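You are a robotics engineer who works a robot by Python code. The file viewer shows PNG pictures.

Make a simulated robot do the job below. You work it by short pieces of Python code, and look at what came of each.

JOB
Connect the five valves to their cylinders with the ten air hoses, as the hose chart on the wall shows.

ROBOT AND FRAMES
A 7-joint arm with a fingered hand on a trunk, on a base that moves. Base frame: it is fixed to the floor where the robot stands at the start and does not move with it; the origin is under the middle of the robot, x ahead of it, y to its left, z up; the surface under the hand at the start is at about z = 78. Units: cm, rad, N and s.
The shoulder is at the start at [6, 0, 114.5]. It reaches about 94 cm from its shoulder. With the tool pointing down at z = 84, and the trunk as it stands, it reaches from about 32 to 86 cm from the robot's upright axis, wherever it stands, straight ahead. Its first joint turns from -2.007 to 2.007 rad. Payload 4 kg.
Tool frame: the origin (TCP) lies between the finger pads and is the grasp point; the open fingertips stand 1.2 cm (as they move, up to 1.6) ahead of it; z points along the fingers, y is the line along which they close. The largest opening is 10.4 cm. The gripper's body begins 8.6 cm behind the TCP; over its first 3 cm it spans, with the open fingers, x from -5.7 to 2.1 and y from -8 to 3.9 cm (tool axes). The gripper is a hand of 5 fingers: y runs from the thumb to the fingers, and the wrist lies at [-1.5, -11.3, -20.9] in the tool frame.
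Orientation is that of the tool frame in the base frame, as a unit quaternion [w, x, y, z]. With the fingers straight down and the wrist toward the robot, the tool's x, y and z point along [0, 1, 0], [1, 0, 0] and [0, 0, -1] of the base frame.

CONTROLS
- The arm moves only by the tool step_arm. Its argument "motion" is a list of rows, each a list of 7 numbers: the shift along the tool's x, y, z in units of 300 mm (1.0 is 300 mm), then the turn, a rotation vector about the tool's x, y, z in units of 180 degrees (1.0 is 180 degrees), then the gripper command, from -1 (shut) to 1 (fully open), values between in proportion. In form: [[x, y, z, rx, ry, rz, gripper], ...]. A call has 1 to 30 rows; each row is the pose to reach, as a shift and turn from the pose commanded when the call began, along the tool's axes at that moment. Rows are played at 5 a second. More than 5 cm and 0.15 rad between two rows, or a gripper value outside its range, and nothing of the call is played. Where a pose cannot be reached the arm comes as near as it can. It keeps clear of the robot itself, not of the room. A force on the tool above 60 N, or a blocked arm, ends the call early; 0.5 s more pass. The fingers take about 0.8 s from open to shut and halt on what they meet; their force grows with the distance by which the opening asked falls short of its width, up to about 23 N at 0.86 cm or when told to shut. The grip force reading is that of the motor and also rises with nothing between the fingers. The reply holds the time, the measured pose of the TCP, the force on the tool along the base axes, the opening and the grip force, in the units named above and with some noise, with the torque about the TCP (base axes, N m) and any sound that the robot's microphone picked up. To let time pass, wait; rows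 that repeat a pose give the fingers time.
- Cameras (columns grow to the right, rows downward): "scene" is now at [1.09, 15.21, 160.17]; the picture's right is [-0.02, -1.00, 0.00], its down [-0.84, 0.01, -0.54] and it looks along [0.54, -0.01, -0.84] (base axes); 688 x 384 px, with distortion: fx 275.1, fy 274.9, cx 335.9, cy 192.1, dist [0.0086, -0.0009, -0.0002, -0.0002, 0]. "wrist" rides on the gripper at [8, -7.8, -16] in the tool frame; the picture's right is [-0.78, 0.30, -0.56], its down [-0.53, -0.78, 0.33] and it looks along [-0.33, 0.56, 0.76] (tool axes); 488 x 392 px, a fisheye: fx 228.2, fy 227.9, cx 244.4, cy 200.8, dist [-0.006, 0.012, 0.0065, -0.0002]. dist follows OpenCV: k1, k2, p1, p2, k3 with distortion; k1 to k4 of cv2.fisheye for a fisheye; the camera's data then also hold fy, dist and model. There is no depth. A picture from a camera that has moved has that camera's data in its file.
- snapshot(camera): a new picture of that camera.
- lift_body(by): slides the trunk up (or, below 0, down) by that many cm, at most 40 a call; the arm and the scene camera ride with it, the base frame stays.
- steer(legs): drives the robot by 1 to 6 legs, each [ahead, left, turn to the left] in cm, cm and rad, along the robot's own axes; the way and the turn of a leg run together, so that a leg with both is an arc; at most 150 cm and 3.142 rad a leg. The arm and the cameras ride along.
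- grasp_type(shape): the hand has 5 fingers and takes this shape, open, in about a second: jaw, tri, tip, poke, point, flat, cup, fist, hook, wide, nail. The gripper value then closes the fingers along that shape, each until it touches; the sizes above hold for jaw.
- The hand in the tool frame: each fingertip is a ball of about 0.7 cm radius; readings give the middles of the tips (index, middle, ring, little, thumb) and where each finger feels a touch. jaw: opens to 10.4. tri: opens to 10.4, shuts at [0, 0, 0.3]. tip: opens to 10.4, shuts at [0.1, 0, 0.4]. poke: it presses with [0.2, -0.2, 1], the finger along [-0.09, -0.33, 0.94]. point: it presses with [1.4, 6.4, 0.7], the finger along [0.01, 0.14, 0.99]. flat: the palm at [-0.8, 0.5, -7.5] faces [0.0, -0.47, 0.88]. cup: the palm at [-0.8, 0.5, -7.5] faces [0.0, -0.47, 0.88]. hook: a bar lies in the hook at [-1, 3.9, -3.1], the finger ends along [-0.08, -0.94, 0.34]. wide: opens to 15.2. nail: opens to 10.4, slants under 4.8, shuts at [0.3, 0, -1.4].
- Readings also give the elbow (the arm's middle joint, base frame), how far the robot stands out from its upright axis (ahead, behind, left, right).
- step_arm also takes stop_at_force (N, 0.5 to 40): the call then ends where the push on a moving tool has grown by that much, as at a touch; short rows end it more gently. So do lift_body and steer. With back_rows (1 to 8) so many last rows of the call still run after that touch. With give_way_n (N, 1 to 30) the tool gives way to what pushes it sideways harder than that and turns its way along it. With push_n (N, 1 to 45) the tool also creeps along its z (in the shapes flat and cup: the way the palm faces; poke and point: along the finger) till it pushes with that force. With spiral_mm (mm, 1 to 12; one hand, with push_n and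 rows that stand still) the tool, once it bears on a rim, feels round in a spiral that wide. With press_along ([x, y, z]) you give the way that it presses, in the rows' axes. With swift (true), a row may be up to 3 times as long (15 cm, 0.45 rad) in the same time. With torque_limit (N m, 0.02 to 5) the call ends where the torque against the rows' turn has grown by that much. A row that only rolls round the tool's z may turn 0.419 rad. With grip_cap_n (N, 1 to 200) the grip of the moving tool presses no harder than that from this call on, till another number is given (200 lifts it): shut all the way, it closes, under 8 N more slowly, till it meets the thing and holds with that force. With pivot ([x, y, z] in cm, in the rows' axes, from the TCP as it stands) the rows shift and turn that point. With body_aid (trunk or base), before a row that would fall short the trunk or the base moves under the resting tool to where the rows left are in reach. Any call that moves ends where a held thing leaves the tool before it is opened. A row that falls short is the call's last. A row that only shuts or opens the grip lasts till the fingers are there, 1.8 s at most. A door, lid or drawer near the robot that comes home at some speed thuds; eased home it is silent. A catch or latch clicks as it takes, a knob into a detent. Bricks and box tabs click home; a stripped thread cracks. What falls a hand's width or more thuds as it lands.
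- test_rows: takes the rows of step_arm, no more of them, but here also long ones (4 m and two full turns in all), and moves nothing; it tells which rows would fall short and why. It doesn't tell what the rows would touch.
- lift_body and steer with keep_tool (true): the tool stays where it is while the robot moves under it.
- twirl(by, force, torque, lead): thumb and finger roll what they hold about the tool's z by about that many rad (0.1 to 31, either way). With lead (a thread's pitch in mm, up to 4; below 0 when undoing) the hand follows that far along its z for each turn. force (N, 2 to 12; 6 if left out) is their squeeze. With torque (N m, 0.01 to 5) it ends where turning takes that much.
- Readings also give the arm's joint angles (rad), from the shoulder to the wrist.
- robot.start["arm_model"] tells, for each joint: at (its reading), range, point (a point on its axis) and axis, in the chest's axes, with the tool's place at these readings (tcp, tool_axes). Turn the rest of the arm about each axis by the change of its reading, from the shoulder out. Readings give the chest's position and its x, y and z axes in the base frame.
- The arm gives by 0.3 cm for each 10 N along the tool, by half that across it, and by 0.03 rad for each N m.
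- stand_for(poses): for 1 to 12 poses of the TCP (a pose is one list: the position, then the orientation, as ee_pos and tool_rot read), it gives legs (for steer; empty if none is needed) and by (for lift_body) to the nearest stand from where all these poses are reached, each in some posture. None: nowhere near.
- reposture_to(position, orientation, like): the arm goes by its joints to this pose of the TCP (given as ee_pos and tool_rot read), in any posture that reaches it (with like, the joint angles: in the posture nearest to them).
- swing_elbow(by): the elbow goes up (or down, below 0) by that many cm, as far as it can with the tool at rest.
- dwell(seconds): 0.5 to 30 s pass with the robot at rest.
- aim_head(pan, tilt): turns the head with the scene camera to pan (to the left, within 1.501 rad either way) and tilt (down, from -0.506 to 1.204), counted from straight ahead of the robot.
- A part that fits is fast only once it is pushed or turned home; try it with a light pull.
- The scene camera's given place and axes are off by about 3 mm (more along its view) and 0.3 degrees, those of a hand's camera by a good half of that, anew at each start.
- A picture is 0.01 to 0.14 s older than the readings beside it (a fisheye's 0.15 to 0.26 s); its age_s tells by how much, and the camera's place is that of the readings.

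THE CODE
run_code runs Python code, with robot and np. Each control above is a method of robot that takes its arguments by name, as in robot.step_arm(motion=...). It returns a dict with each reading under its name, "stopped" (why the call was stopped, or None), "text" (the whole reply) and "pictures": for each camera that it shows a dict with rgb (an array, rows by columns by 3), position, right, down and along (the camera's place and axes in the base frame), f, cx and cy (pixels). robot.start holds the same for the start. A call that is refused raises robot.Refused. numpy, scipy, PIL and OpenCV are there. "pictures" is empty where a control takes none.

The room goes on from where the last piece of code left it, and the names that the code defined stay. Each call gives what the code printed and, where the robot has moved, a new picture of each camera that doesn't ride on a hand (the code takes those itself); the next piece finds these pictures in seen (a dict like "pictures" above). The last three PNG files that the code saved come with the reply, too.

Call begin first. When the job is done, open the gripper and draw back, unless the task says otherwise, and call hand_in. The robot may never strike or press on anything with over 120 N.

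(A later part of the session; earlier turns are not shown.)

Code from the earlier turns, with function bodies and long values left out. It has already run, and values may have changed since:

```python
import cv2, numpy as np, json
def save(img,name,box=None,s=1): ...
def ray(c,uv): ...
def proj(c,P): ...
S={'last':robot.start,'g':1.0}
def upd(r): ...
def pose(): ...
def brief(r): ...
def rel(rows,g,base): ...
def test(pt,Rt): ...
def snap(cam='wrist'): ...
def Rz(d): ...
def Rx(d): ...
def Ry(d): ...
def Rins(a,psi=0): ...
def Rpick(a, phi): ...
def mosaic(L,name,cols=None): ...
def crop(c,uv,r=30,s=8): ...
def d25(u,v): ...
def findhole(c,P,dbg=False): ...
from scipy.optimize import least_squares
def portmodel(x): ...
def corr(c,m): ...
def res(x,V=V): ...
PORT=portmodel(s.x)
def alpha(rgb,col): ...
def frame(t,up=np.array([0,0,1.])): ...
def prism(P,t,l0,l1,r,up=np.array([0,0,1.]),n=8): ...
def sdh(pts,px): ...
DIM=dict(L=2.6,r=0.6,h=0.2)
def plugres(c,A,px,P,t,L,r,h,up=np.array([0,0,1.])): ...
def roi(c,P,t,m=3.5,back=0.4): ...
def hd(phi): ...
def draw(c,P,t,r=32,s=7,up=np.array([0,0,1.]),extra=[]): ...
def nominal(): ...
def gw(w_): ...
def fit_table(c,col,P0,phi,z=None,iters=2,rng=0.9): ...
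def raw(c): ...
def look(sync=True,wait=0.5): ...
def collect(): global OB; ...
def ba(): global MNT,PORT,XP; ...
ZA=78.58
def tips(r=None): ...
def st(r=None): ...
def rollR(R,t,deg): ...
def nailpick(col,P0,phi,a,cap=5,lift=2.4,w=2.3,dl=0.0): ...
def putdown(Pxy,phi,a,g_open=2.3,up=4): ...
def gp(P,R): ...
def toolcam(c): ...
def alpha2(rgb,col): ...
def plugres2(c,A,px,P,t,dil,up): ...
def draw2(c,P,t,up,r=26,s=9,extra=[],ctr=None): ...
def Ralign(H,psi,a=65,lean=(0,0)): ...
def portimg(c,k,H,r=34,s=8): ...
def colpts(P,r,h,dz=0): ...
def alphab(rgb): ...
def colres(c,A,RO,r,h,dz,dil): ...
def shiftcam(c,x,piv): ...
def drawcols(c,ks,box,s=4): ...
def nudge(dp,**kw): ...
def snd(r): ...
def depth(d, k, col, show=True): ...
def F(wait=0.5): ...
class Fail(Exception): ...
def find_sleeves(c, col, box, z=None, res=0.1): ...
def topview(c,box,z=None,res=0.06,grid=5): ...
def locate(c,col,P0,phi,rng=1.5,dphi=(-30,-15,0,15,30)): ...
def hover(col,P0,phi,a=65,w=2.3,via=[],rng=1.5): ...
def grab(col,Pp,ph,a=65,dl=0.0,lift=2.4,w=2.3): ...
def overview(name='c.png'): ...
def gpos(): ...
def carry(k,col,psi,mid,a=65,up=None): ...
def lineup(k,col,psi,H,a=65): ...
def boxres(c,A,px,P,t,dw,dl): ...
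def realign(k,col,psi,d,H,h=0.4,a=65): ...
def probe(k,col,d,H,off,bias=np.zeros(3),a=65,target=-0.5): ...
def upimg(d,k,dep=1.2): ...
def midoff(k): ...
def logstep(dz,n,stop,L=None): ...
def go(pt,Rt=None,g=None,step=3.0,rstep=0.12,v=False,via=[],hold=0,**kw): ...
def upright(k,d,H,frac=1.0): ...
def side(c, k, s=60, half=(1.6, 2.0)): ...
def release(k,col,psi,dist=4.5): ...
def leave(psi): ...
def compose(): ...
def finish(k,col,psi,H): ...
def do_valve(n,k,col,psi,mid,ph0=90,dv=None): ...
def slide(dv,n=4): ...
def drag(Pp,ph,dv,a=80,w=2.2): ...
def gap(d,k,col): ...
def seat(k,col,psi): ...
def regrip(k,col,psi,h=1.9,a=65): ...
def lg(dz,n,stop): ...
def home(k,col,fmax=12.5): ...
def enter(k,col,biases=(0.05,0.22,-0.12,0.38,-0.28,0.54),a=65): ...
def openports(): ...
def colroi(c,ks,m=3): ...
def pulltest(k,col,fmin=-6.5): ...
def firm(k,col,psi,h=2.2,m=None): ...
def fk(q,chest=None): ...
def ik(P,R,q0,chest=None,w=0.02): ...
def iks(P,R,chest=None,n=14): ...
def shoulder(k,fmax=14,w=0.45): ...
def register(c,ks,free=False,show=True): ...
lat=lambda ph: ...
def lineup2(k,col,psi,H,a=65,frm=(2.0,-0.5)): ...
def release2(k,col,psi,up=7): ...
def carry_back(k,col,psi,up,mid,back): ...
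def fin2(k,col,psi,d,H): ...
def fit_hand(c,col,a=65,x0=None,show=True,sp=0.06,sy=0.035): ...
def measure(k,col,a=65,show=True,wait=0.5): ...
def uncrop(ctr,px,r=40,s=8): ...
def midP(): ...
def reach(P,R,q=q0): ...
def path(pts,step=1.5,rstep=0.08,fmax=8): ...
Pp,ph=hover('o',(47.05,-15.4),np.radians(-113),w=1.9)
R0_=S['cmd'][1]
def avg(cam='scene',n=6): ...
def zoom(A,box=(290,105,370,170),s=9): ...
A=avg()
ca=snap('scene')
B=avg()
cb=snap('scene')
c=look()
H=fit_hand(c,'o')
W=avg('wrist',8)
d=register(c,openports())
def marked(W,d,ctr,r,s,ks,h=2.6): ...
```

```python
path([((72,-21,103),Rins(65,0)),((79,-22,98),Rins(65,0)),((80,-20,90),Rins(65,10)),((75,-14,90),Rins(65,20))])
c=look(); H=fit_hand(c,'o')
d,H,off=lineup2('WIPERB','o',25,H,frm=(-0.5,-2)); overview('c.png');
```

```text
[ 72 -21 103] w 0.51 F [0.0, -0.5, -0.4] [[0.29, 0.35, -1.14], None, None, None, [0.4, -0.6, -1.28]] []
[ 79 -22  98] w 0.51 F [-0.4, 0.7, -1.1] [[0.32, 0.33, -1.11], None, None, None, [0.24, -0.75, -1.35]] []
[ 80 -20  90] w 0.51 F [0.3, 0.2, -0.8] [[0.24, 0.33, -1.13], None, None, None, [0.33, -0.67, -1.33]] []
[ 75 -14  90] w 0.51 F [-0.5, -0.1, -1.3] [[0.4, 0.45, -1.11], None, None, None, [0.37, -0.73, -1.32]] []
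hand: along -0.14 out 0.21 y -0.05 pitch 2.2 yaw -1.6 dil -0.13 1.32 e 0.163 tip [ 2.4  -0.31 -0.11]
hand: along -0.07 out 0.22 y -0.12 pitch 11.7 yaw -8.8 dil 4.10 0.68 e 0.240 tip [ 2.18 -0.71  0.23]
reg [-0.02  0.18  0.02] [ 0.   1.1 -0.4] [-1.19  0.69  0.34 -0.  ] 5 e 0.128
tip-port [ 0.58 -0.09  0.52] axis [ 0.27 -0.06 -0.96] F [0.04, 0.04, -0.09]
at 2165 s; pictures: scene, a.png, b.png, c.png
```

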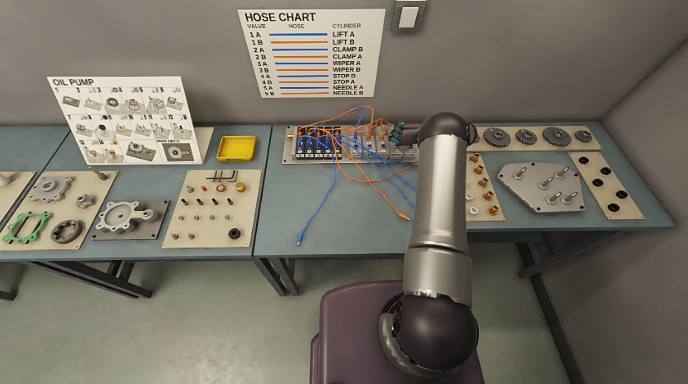

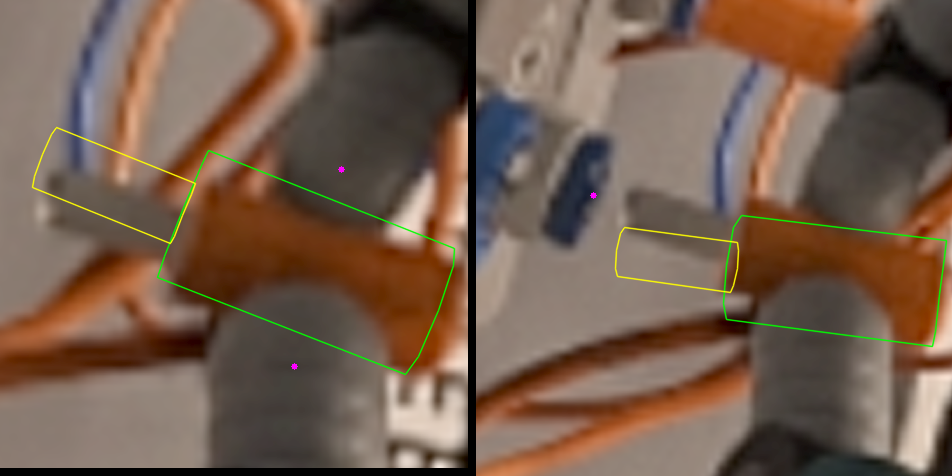

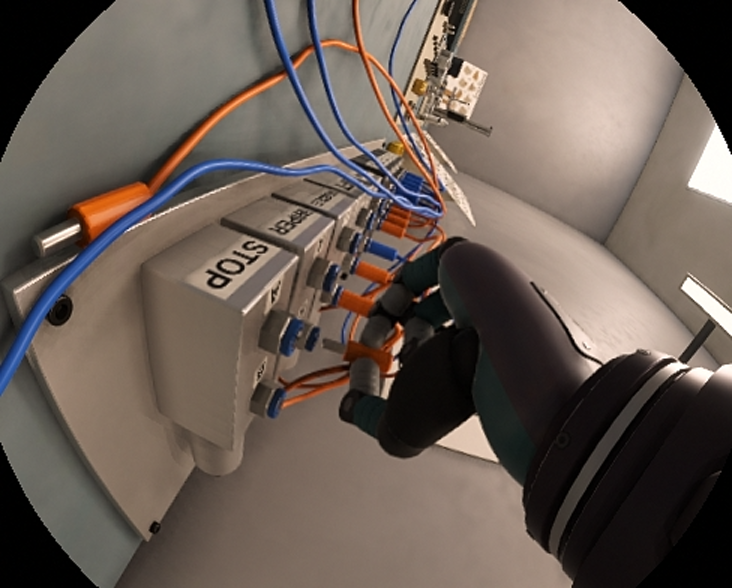

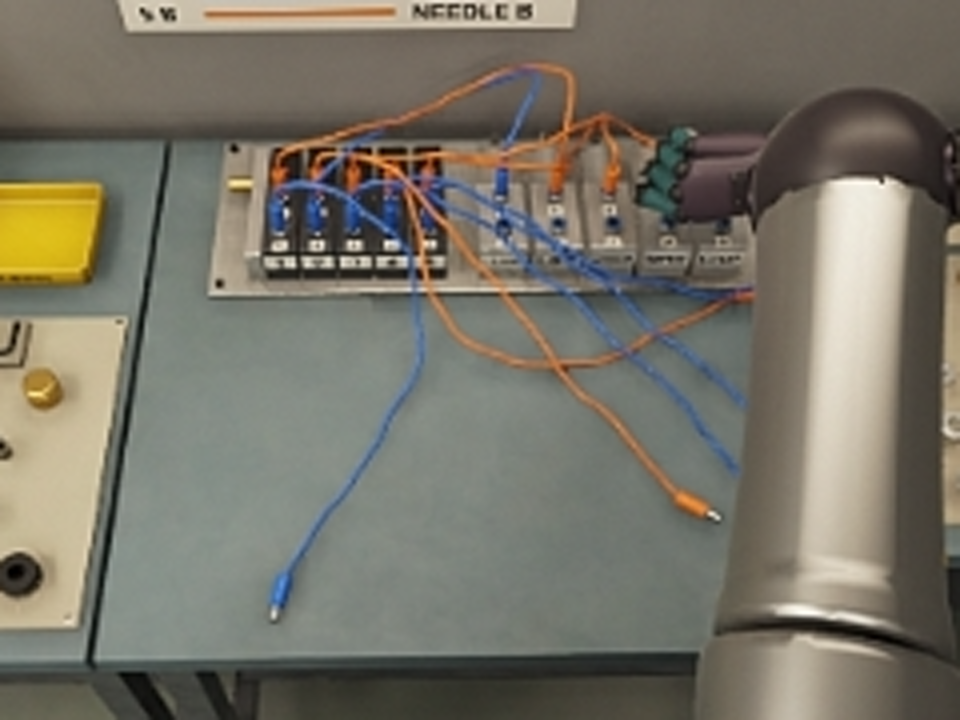

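```python
fit_old=fit_hand
def fit_hand(c,col,a=65,x0=None,show=True,sp=0.06,sy=0.035):
    xp=S.get('x0')
    if xp is None: return fit_old(c,col,a,x0,show,sp,sy)
    ct=toolcam(c); A=alpha2(c['rgb'],col); ti,tt=tips(c['r']); mid=(ti+tt)/2; o0=S['out']; I=cv2.GaussianBlur(c['rgb'].astype(np.float32),(0,0),0.5)
    ar=np.radians(a); t0=np.array([np.sin(ar),0,np.cos(ar)]); n0=np.array([-np.cos(ar),0,np.sin(ar)]); ey=np.array([0,1.,0])
    def pt(x):
        t=t0+x[3]*n0+x[4]*ey; t/=np.linalg.norm(t); return mid+x[0]*t0+x[1]*n0+x[2]*ey,t
    def vis(px):
        d=ray(ct,px); keep=np.ones(len(px),bool)
        for Q,rad in [(tt+k*np.array([0,-0.4,-0.05]),0.9) for k in range(5)]+[(ti,0.72),(ti+[0,0.4,-0.3],0.75)]:
            v=Q-ct['position']; keep&=np.linalg.norm(np.cross(d,v),axis=1)>rad
        return px[keep]
    sg=lambda s:1/(1+np.exp(np.clip(s/0.6,-30,30)))
    def stemco(P,t,px):
        e=proj(ct,[P+t*1.55,P+t*2.05]); u=e[1]-e[0]; l=np.linalg.norm(u); u/=l; n=np.array([-u[1],u[0]]); return (px-e[0])@u/l,(px-e[0])@n
    x=xp.copy()
    for it in range(3):
        P,t=pt(x); pts=proj(ct,prism(P,t,-DIM['L']/2,DIM['L']/2,DIM['r']))
        big=roi(ct,P,t,m=6.5,back=0.0); sd=sdh(pts,big); along=stemco(P,t,big)[0]
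        cl=big[(sd>(4.0 if it==0 else 3.2))&(A[big[:,1],big[:,0]]>0.3)]
        px=big[sd<3]
        if len(cl): px=px[np.min(np.linalg.norm(px[:,None]-cl[None],axis=2),1)>4.6]
        px=vis(px)
        m0=proj(ct,[P+t*1.8])[0].round().astype(int); yy,xx=np.mgrid[-12:13,-12:13]; p2=np.c_[xx.ravel(),yy.ravel()]+m0
        s_,l_=stemco(P,t,p2); k=(s_>0)&(s_<1)&(np.abs(l_)<6.5); core=p2[k&(np.abs(l_)<1.8)]; p2=p2[k]
        sc=np.median(I[core[:,1],core[:,0]],0); A2=np.clip(1.15-np.linalg.norm(I[p2[:,1],p2[:,0]]-sc,axis=1)/60,0,1)
        def f(y):
            y=y-1; P,t=pt(y); r2=sg(np.abs(stemco(P,t,p2)[1])-3.2)-A2
            return np.r_[boxres(ct,A,px,P,t,y[5],y[6])/0.3,r2/0.45,(y[0]-xp[0])/0.3,(y[1]-o0)/0.04,(y[2]-xp[2])/0.05,(y[3]-xp[3])/0.04,(y[4]-xp[4])/0.03,(y[5]+0.2)/0.25,(y[6]-xp[6])/0.4]
        so=least_squares(f,x+1,diff_step=1e-3,loss='soft_l1'); x=so.x-1
    P,t=pt(x); e=float(np.sqrt(np.mean(so.fun[:len(px)]**2))*0.3)
    H=dict(P=P,t=t,tip=P+t*2.55,x=x,e=e,img=draw2(ct,P,t,n0,extra=[ti,tt]),mid=mid,n0=n0)
    if show: print(f"hand*: along {x[0]:.2f} out {x[1]:.2f} y {x[2]:.2f} pitch {np.degrees(x[3]):.1f} yaw {np.degrees(x[4]):.1f} dil {x[5]:.2f} {x[6]:.2f} e {e:.3f} n {len(px)} tip {H['tip']}")
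    return H
S['x0']=np.array([-0.13,0.21,-0.055,np.radians(1.8),np.radians(-1.4),-0.25,1.25])
d,H,off=measure('WIPERB','o'); mosaic([H['img'],portimg(d,'WIPERB',H,s=7)],'a.png')
```

```text
hand*: along -0.10 out 0.21 y -0.16 pitch 0.4 yaw 0.9 dil 1.11 1.16 e 0.124 n 323 tip [ 2.44 -0.33 -0.2 ]
reg [-0.01  0.2   0.03] [-0.5  1.1 -0.8] [-1.23  0.69  0.34 -0.  ] 5 e 0.13
tip-port [-0.02  0.05  0.46] axis [ 0.03  0.01 -1.  ] F [-0.1, -0.32, -0.2]
at 2166 s; pictures: scene, a.png
```

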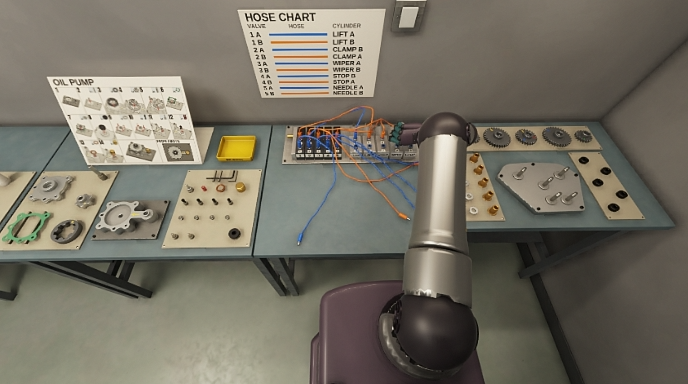

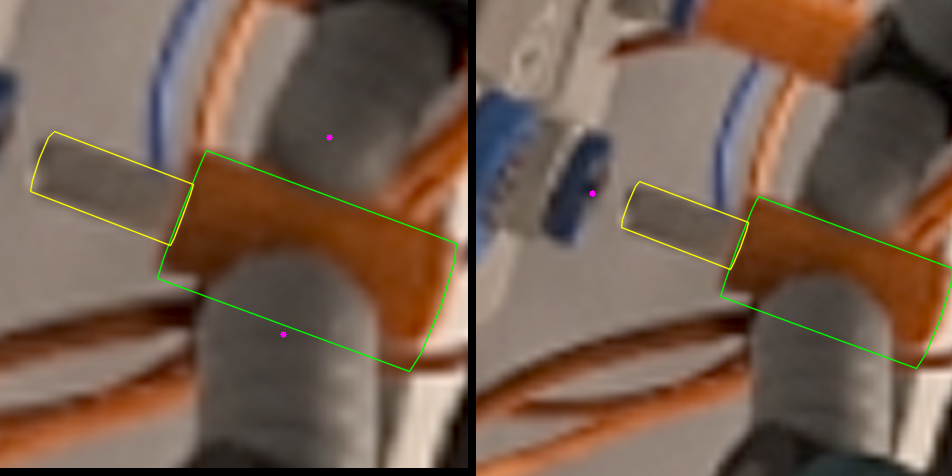

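```python
fin2('WIPERB','o',25,d,H); S['x0']=None; overview('c.png');
```

```text
hand*: along -0.12 out 0.19 y -0.04 pitch 2.4 yaw -2.2 dil 0.33 1.36 e 0.093 n 321 tip [ 2.39 -0.35 -0.15]
reg [0.07 0.15 0.05] [-4.   1.8  0.8] [-1.15  0.69  0.34 -0.  ] 5 e 0.121
tip-port [-0.01 -0.05  0.48] axis [ 0.05 -0.04 -1.  ] F [-0.16, 0.2, -0.2]
bias 0.05 > > > > > > 0.14/-0.4 0.07/1.5 0.09/3.4 ^ > > > > > > > 0.06/0.7 > 0.07/-0.2 0.04/1.5 -0.05/0.9 -0.17/1.4 -0.27/3.3 -0.32/4.5 -0.51/4.8 off [ 0.01 -0.03 -0.51] F [-1.29  0.94  4.83] along -0.21 y -0.11 pitch 1.6 yaw -1.2 e 0.10 w 0.33
open: gap 0.65 mid [-0.46  0.17  1.85]
push 3.9 6.0 6.9 9.4 12.1 13.0 9.7* 13.9* 16.7* [-0.68  0.15 16.66] mid [-0.2   0.02  1.53] gap 0.02 ['heard: snap']
pull 13.7 9.7 6.0 2.4 2.7/0.02 1.1/0.05 0.3/0.02 -1.4/0.02 -3.3/0.08 -3.2/0.20 -3.1/0.32 mid [-0.21  0.11  2.02] []
home 2.2 7.4 8.3 10.0 8.9 10.2 11.4 15.4 gap 0.02 mid [-0.14  0.16  1.53]
final gap 0.02
at 2249 s; pictures: scene, a.png, c.png
```

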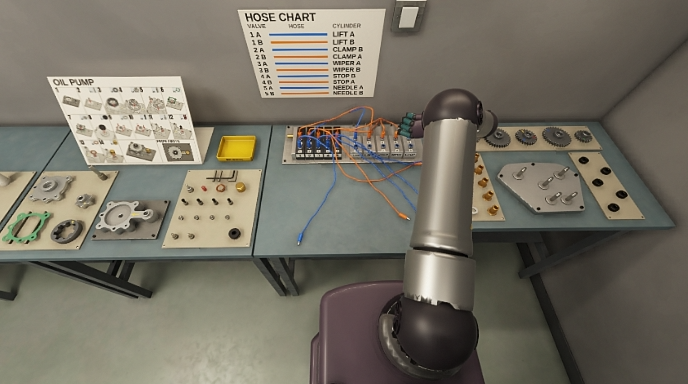

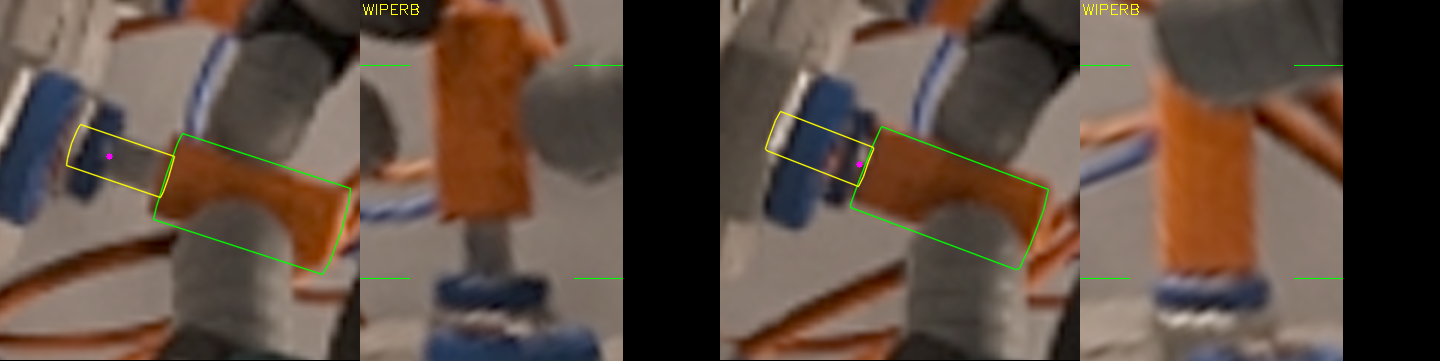

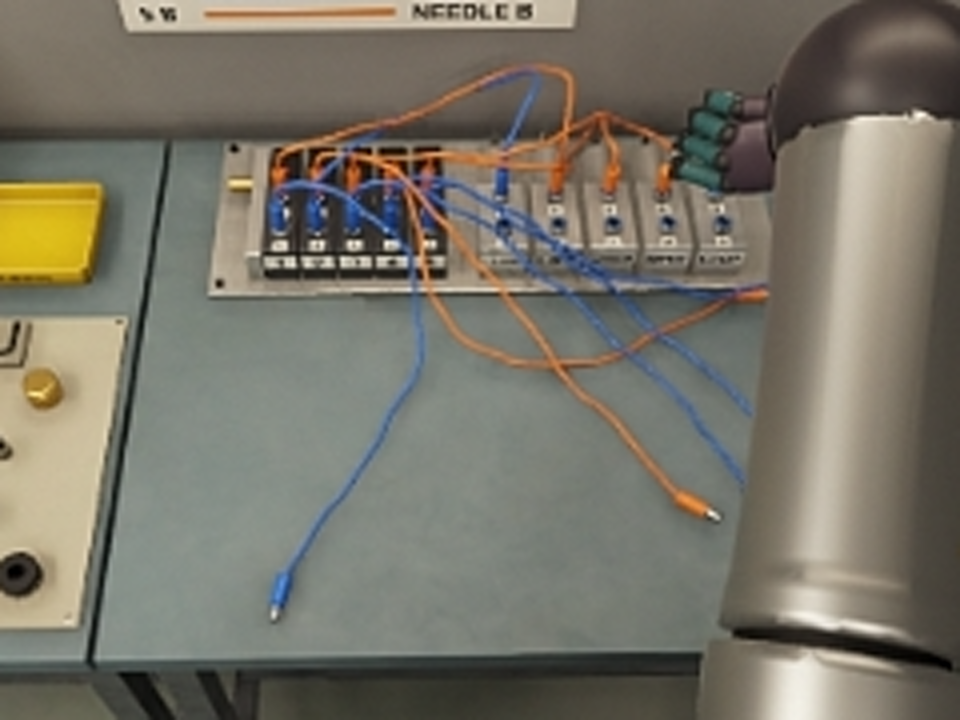

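```python
r=go(*gp([61,-3,95],Rpick(90,90)),via=[gp([62,-10,99],Rins(30,0))],step=2.5,rstep=0.1); print(r['stopped'],r['joint angles'])
c=look(); W=avg('wrist',6); d=register(c,openports())
uv=proj(d,np.array([[66,8,86.]]))[0]; print(uv)
save(marked(W,d,uv,90,6,[f'{i}{x}' for i in range(1,6) for x in 'AB'],h=1.3),'a.png'); save(c['rgb'],'b.png',s=2)
```

```text
None [-0.476, 0.829, -0.787, 1.792, -1.47, -0.499, 1.726]
reg [-0.19  0.2  -0.03] [0.3 1.2 1.7] [1.06 0.69 0.34 0.  ] 1 e 0.351
[141.61 164.49]
at 2256 s; pictures: scene, a.png, b.png
```

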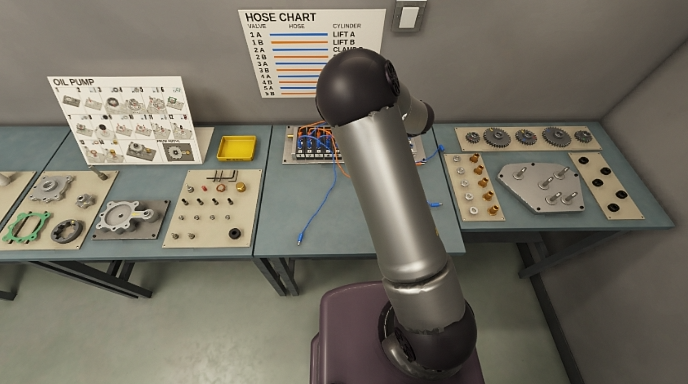

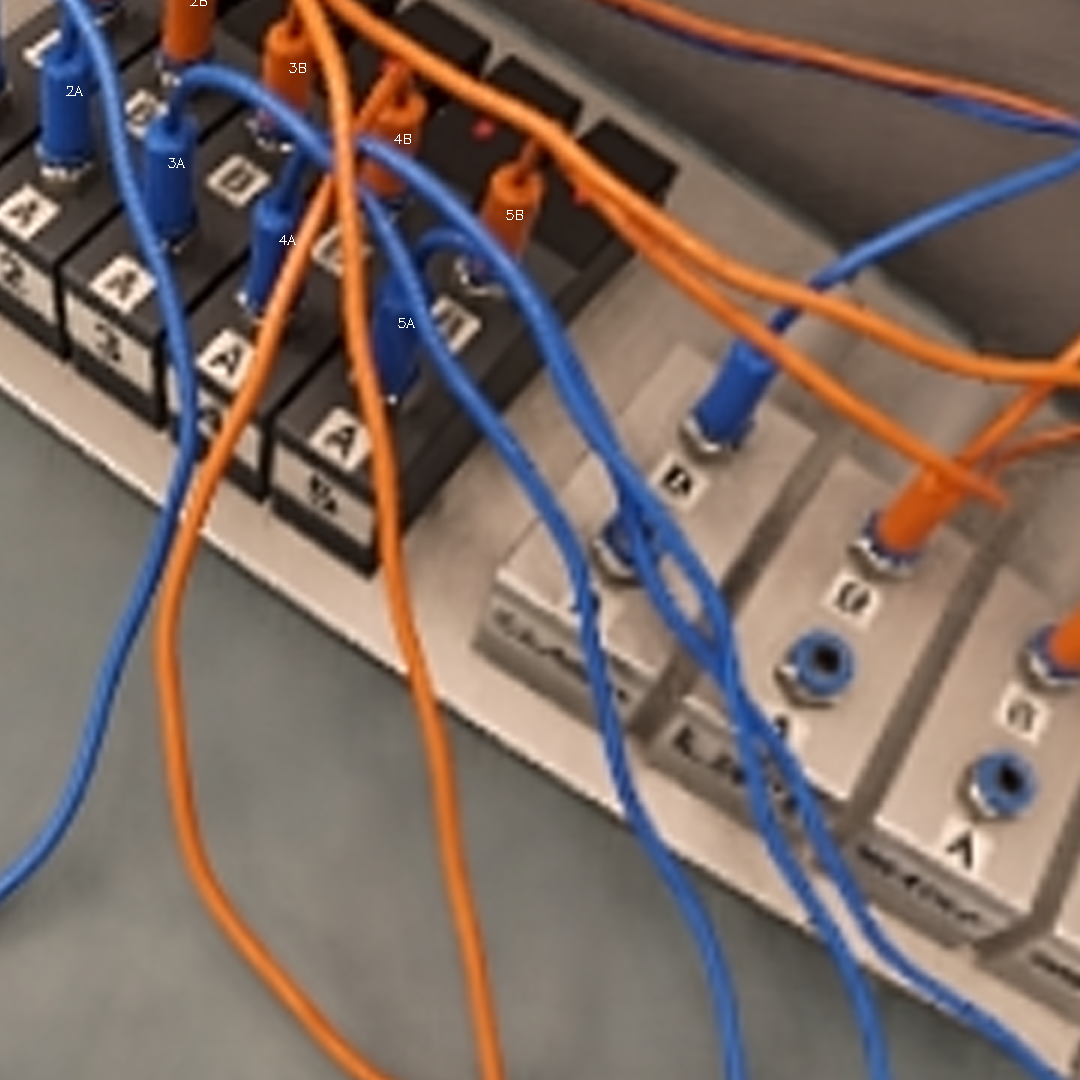

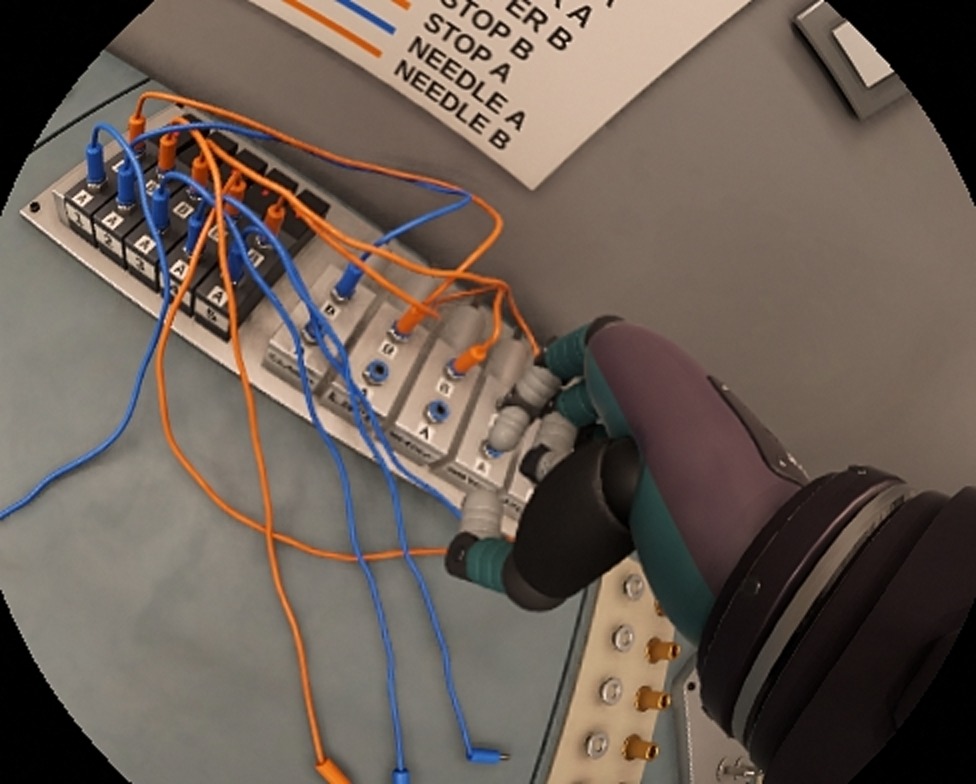

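```python
Pp,ph=hover('b',(47.1,-19.3),np.radians(-90),w=2.1,via=[gp([54,-12,96],Rpick(90,180)),gp([48,-15,92],Rpick(75,260))])
H=grab('b',Pp,ph,w=2.1); print(S['last']['joint angles'])
```

```text
plug [ 46.77 -19.45  78.58] -89.2 e 0.286 sc 0.97
Traceback (most recent call last):
  File "code132", line 1, in <module>
    Pp,ph=hover('b',(47.1,-19.3),np.radians(-90),w=2.1,via=[gp([54,-12,96],Rpick(90,180)),gp([48,-15,92],Rpick(75,260))])
          ~~~~~^^^^^^^^^^^^^^^^^^^^^^^^^^^^^^^^^^^^^^^^^^^^^^^^^^^^^^^^^^^^^^^^^^^^^^^^^^^^^^^^^^^^^^^^^^^^^^^^^^^^^^^^^^
  File "code31", line 38, in hover
    if e>0.17 or sc<0.5: mosaic(S['img'],'a.png'); save(c['rgb'],'b.png',None,2); raise Fail('bad fit')
                                                                                  ^^^^^^^^^^^^^^^^^^^^^
Fail: bad fit
at 2264 s; pictures: scene, a.png, b.png
```

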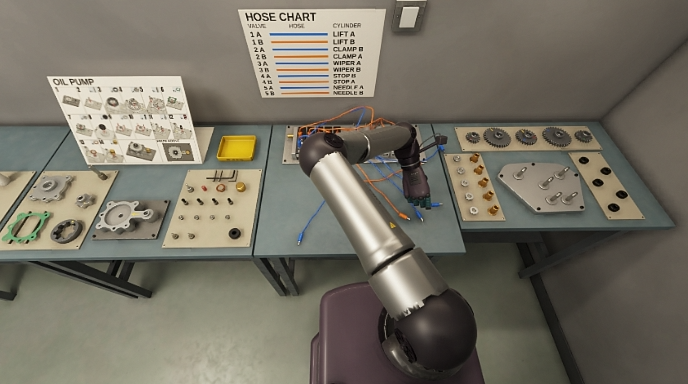

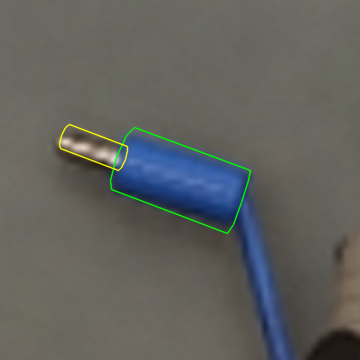

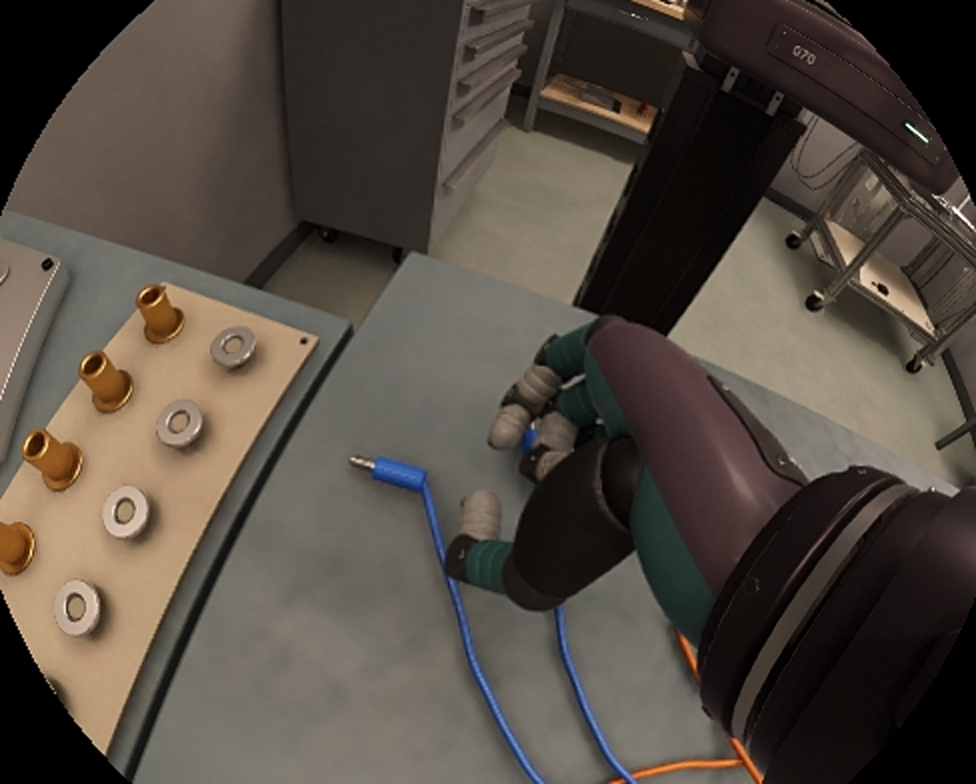

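```python
print(S['last']['joint angles'],S['last']['elbow'])
Pp,ph=np.array([46.77,-19.45,ZA]),np.radians(-89.2)
H=grab('b',Pp,ph,w=2.1); print(S['last']['joint angles'])
```

```text
[-0.504, 1.499, -1.061, 1.374, -2.501, -1.388, -0.4] [36.79, 16.98, 116.32]
G at [ 46.85 -19.43  78.8 ] [None, None, None, None, [-0.17, -2.12, -0.73]]
z idx 81.03 th 80.99 tips [ 0.44  0.9  -1.39] [ 0.33 -1.36 -1.4 ] touch [[0.3, 0.41, -1.37], None, None, None, [0.32, -0.74, -1.3]] w 0.63 gf 4.5 F [-0.01, -0.29, 0.35]
hand: along -0.29 out 0.20 y -0.01 pitch 1.6 yaw -1.2 dil 0.52 2.04 e 0.141 tip [ 2.32 -0.29 -0.19]
[-0.417, 1.553, -1.058, 1.333, -2.496, -1.328, -0.449]
at 2273 s; pictures: scene, a.png
```

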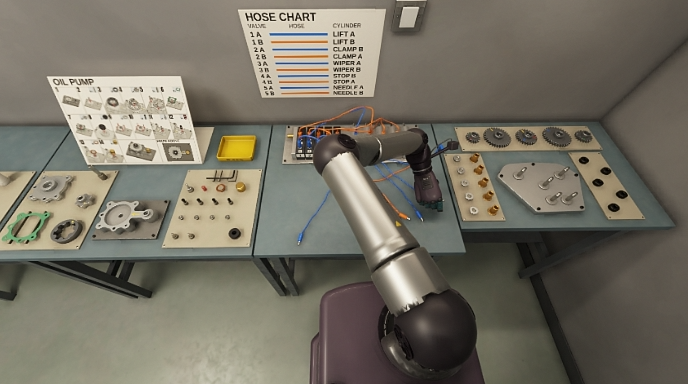

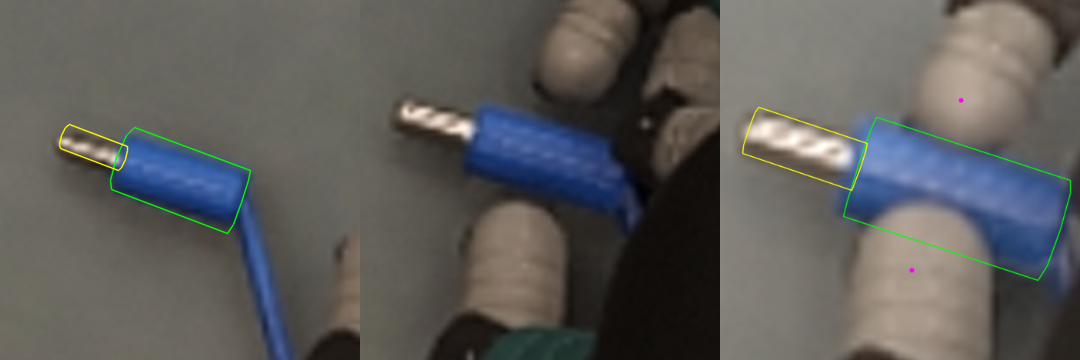

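```python
R0_=S['cmd'][1]
path([((50,-18,89),R0_),((56,-18,97),Rpick(90,200)),((66,-19,102),Rins(65,0))])
c=look(); H=fit_hand(c,'b'); Hc=H; overview('c.png')
path([((66,-9,112),Rins(55,0))])
c=look(); W=avg('wrist',6); uv=proj(c,np.array([[69,10,87.]]))[0]
save(marked(W,c,uv,60,9,[f'{i}{x}' for i in range(1,6) for x in 'AB'],h=1.3),'a.png'); save(c['rgb'],'b.png',s=2)
```

```text
[ 50 -18  89] w 0.63 F [-0.9, 0.4, -1.5] [[0.29, 0.37, -1.3], None, None, None, [0.31, -0.75, -1.22]] []
[ 56 -18  97] w 0.64 F [-0.5, 0.0, -0.5] [[0.28, 0.37, -1.3], None, None, None, [0.25, -0.71, -1.29]] []
[ 66 -19 102] w 0.51 F [0.1, 0.5, -0.5] [[0.3, 0.41, -1.23], None, None, None, [0.28, -0.78, -1.35]] []
hand: along -0.26 out 0.20 y 0.04 pitch 2.1 yaw -1.6 dil -0.71 1.12 e 0.151 tip [ 2.3  -0.32 -0.12]
[ 66  -9 112] w 0.51 F [0.0, 0.3, -0.7] [[0.32, 0.41, -1.29], None, None, None, [0.27, -0.8, -1.28]] []
at 2286 s; pictures: scene, c.png, a.png, b.png
```

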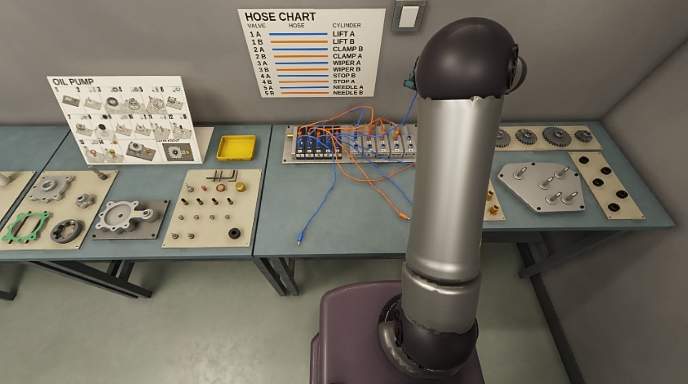

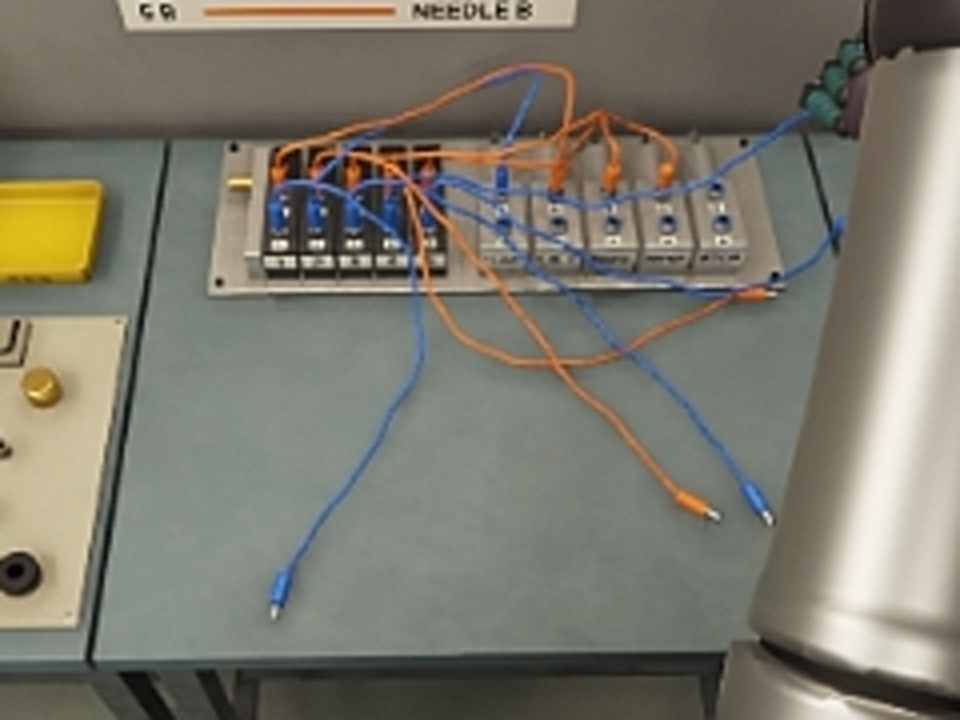

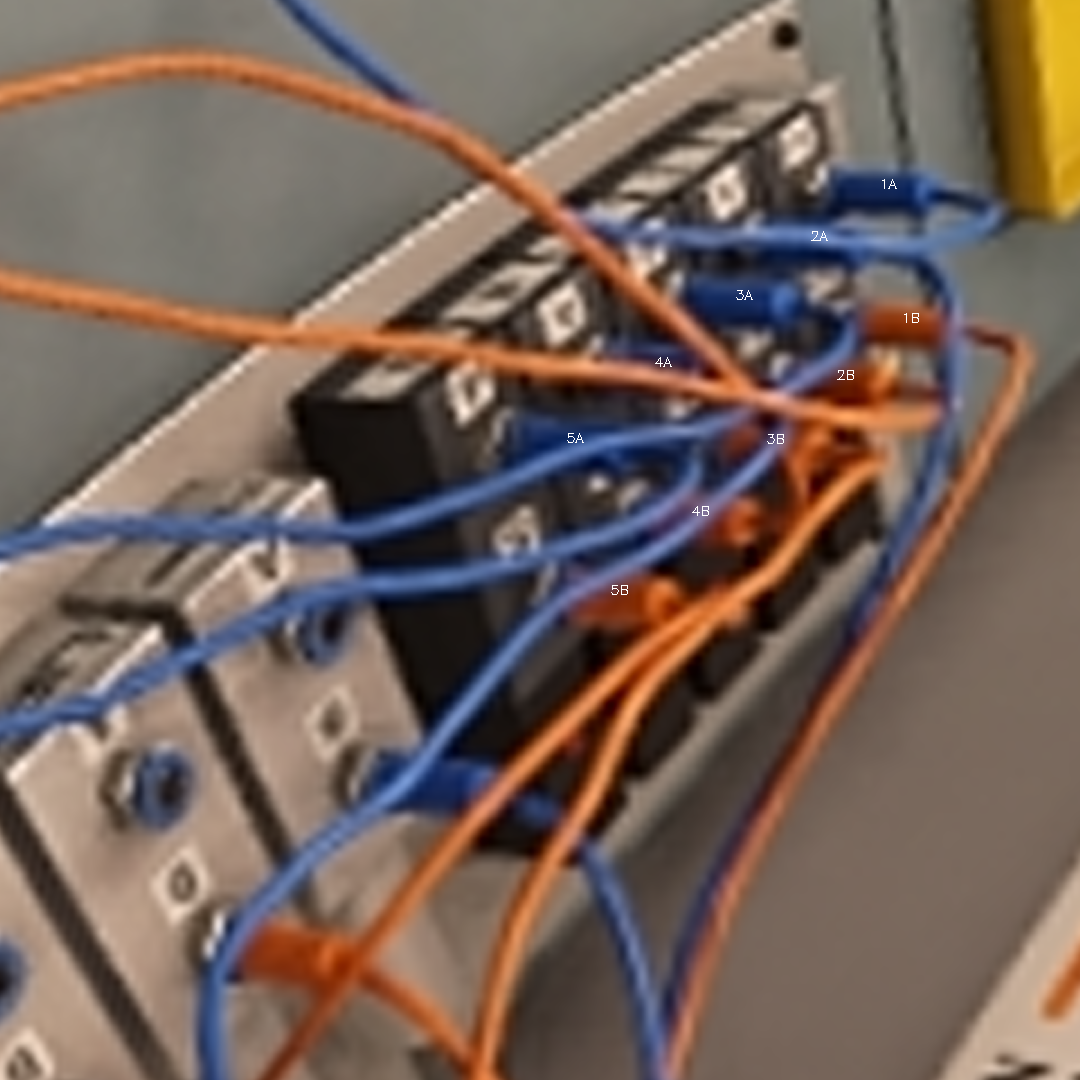

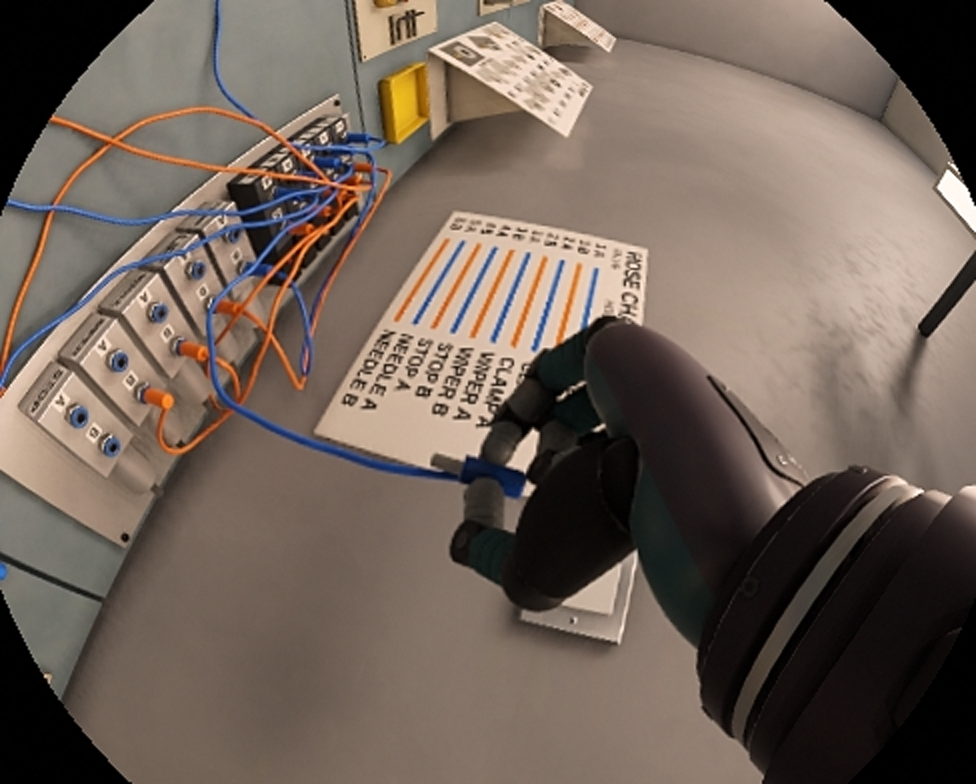

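```python
path([((77,-17,108),Rins(65,0)),((80,-23,98),Rins(65,0)),((79,-22,90),Rins(65,5)),((75,-19,90),Rins(65,20))])
c=look(); H=fit_hand(c,'b'); S['x0']=H['x'].copy()
d,H,off=lineup2('STOPB','b',24,H,frm=(-0.5,-2)); overview('c.png');
```

```text
[ 77 -17 108] w 0.51 F [-0.2, -0.4, -1.2] [[0.3, 0.34, -1.31], None, None, None, [0.3, -0.83, -1.33]] []
[ 80 -23  98] w 0.51 F [0.6, 0.6, -0.3] [[0.29, 0.46, -1.25], None, None, None, [0.24, -0.75, -1.27]] []
[ 79 -22  90] w 0.51 F [0.0, 0.0, -0.4] [[0.35, 0.34, -1.36], None, None, None, [0.25, -0.8, -1.26]] []
[ 75 -19  90] w 0.51 F [-0.8, -0.1, -0.4] [[0.36, 0.33, -1.27], None, None, None, [0.23, -0.81, -1.31]] []
hand: along -0.25 out 0.20 y 0.02 pitch 2.2 yaw -1.6 dil -0.68 1.16 e 0.139 tip [ 2.3  -0.34 -0.12]
hand*: along -0.26 out 0.20 y 0.03 pitch 2.4 yaw -1.9 dil -0.41 1.17 e 0.157 n 536 tip [ 2.29 -0.34 -0.11]
reg [ 0.05 -0.01  0.18] [-1.3  0.3  0.5] [-1.39  0.69  0.34 -0.  ] 3 e 0.098
local [ 0.   -0.01 -0.01]
tip-port [ 0.06 -0.03  0.39] axis [ 0.   -0.01 -1.  ] F [-0.2, -0.09, -0.19]
at 2301 s; pictures: scene, a.png, b.png, c.png
```

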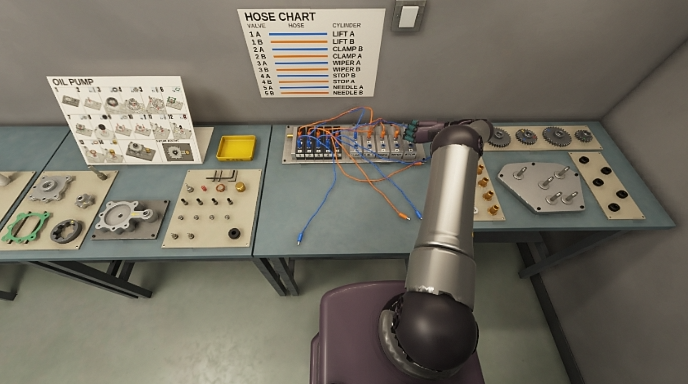

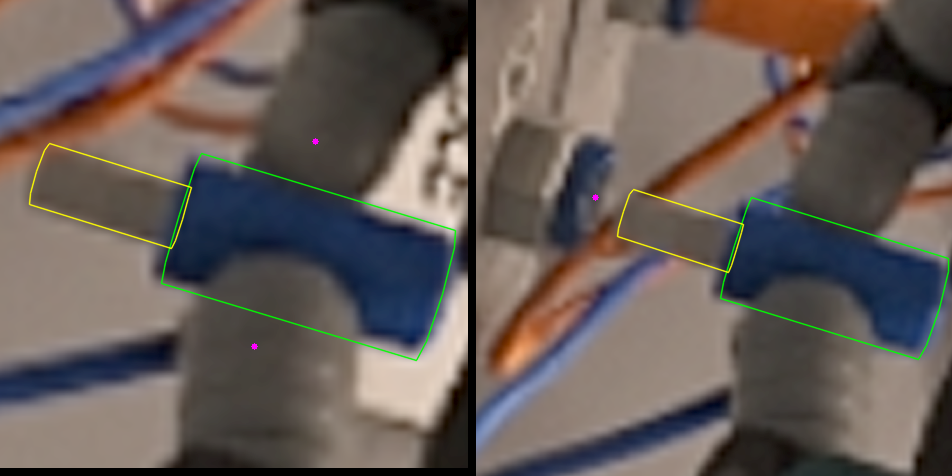

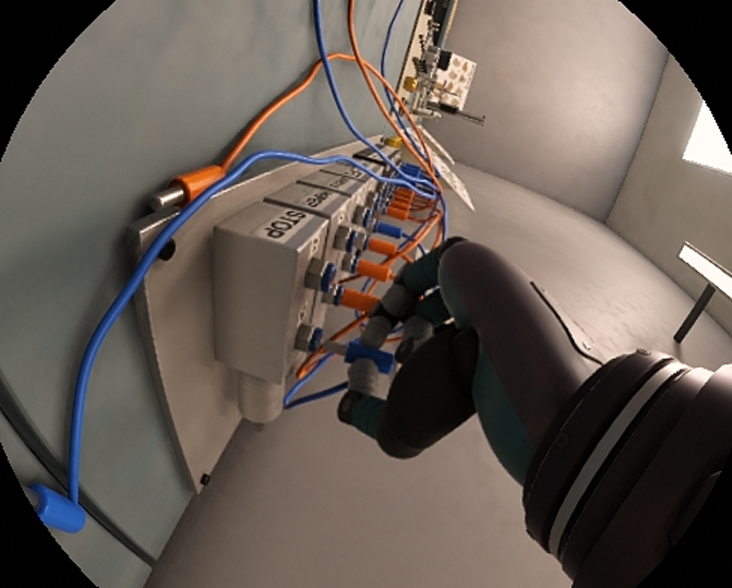

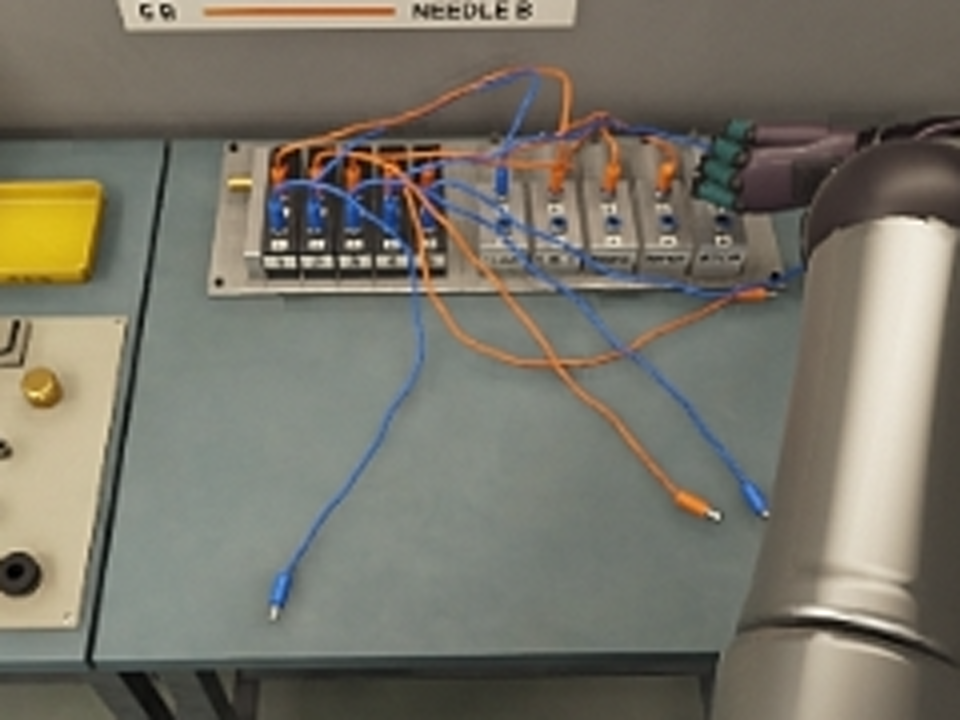

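```python
fin2('STOPB','b',24,d,H); S['x0']=None; overview('c.png');
```

```text
hand*: along -0.26 out 0.20 y 0.03 pitch 2.4 yaw -1.9 dil -0.49 1.11 e 0.151 n 536 tip [ 2.29 -0.35 -0.11]
reg [-0.07  0.14  0.  ] [-0.7  0.1  0.4] [-1.49  0.69  0.34 -0.  ] 3 e 0.095
tip-port [-0.05 -0.05  0.4 ] axis [-0.01  0.   -1.  ] F [-0.29, 0.44, -0.32]
no collars
no collars
bias 0.05 > > 0.13/0.1 0.07/0.2 > 0.05/-0.1 > 0.05/0.3 > 0.04/-0.4 0.03/0.3 -0.11/0.7 -0.22/2.4 -0.28/2.4 -0.28/4.0 -0.49/3.5 off [-0.03 -0.05 -0.49] F [-0.27  0.09  3.49] along -0.32 y -0.01 pitch 2.2 yaw -1.7 e 0.14 w 0.44
open: gap 0.65 mid [-0.27  0.19  1.74]
push 3.8 6.8 8.2 10.8 8.5* 11.5* 14.9* 16.5* [-0.44  0.93 16.5 ] mid [-0.2  -0.16  1.34] gap 0.02 ['heard: snap']
pull 12.9 9.1 6.4 2.7 2.3/0.02 0.6/0.02 -0.1/0.02 0.0/0.02 -3.4/0.02 -3.7/0.02 -3.7/0.14 mid [-0.15 -0.18  1.86] []
home 0.1 5.5 8.2 8.6 8.5 10.3 12.8 17.1 gap 0.02 mid [-0.29 -0.14  1.33]
final gap 0.02
at 2369 s; pictures: scene, a.png, c.png
```

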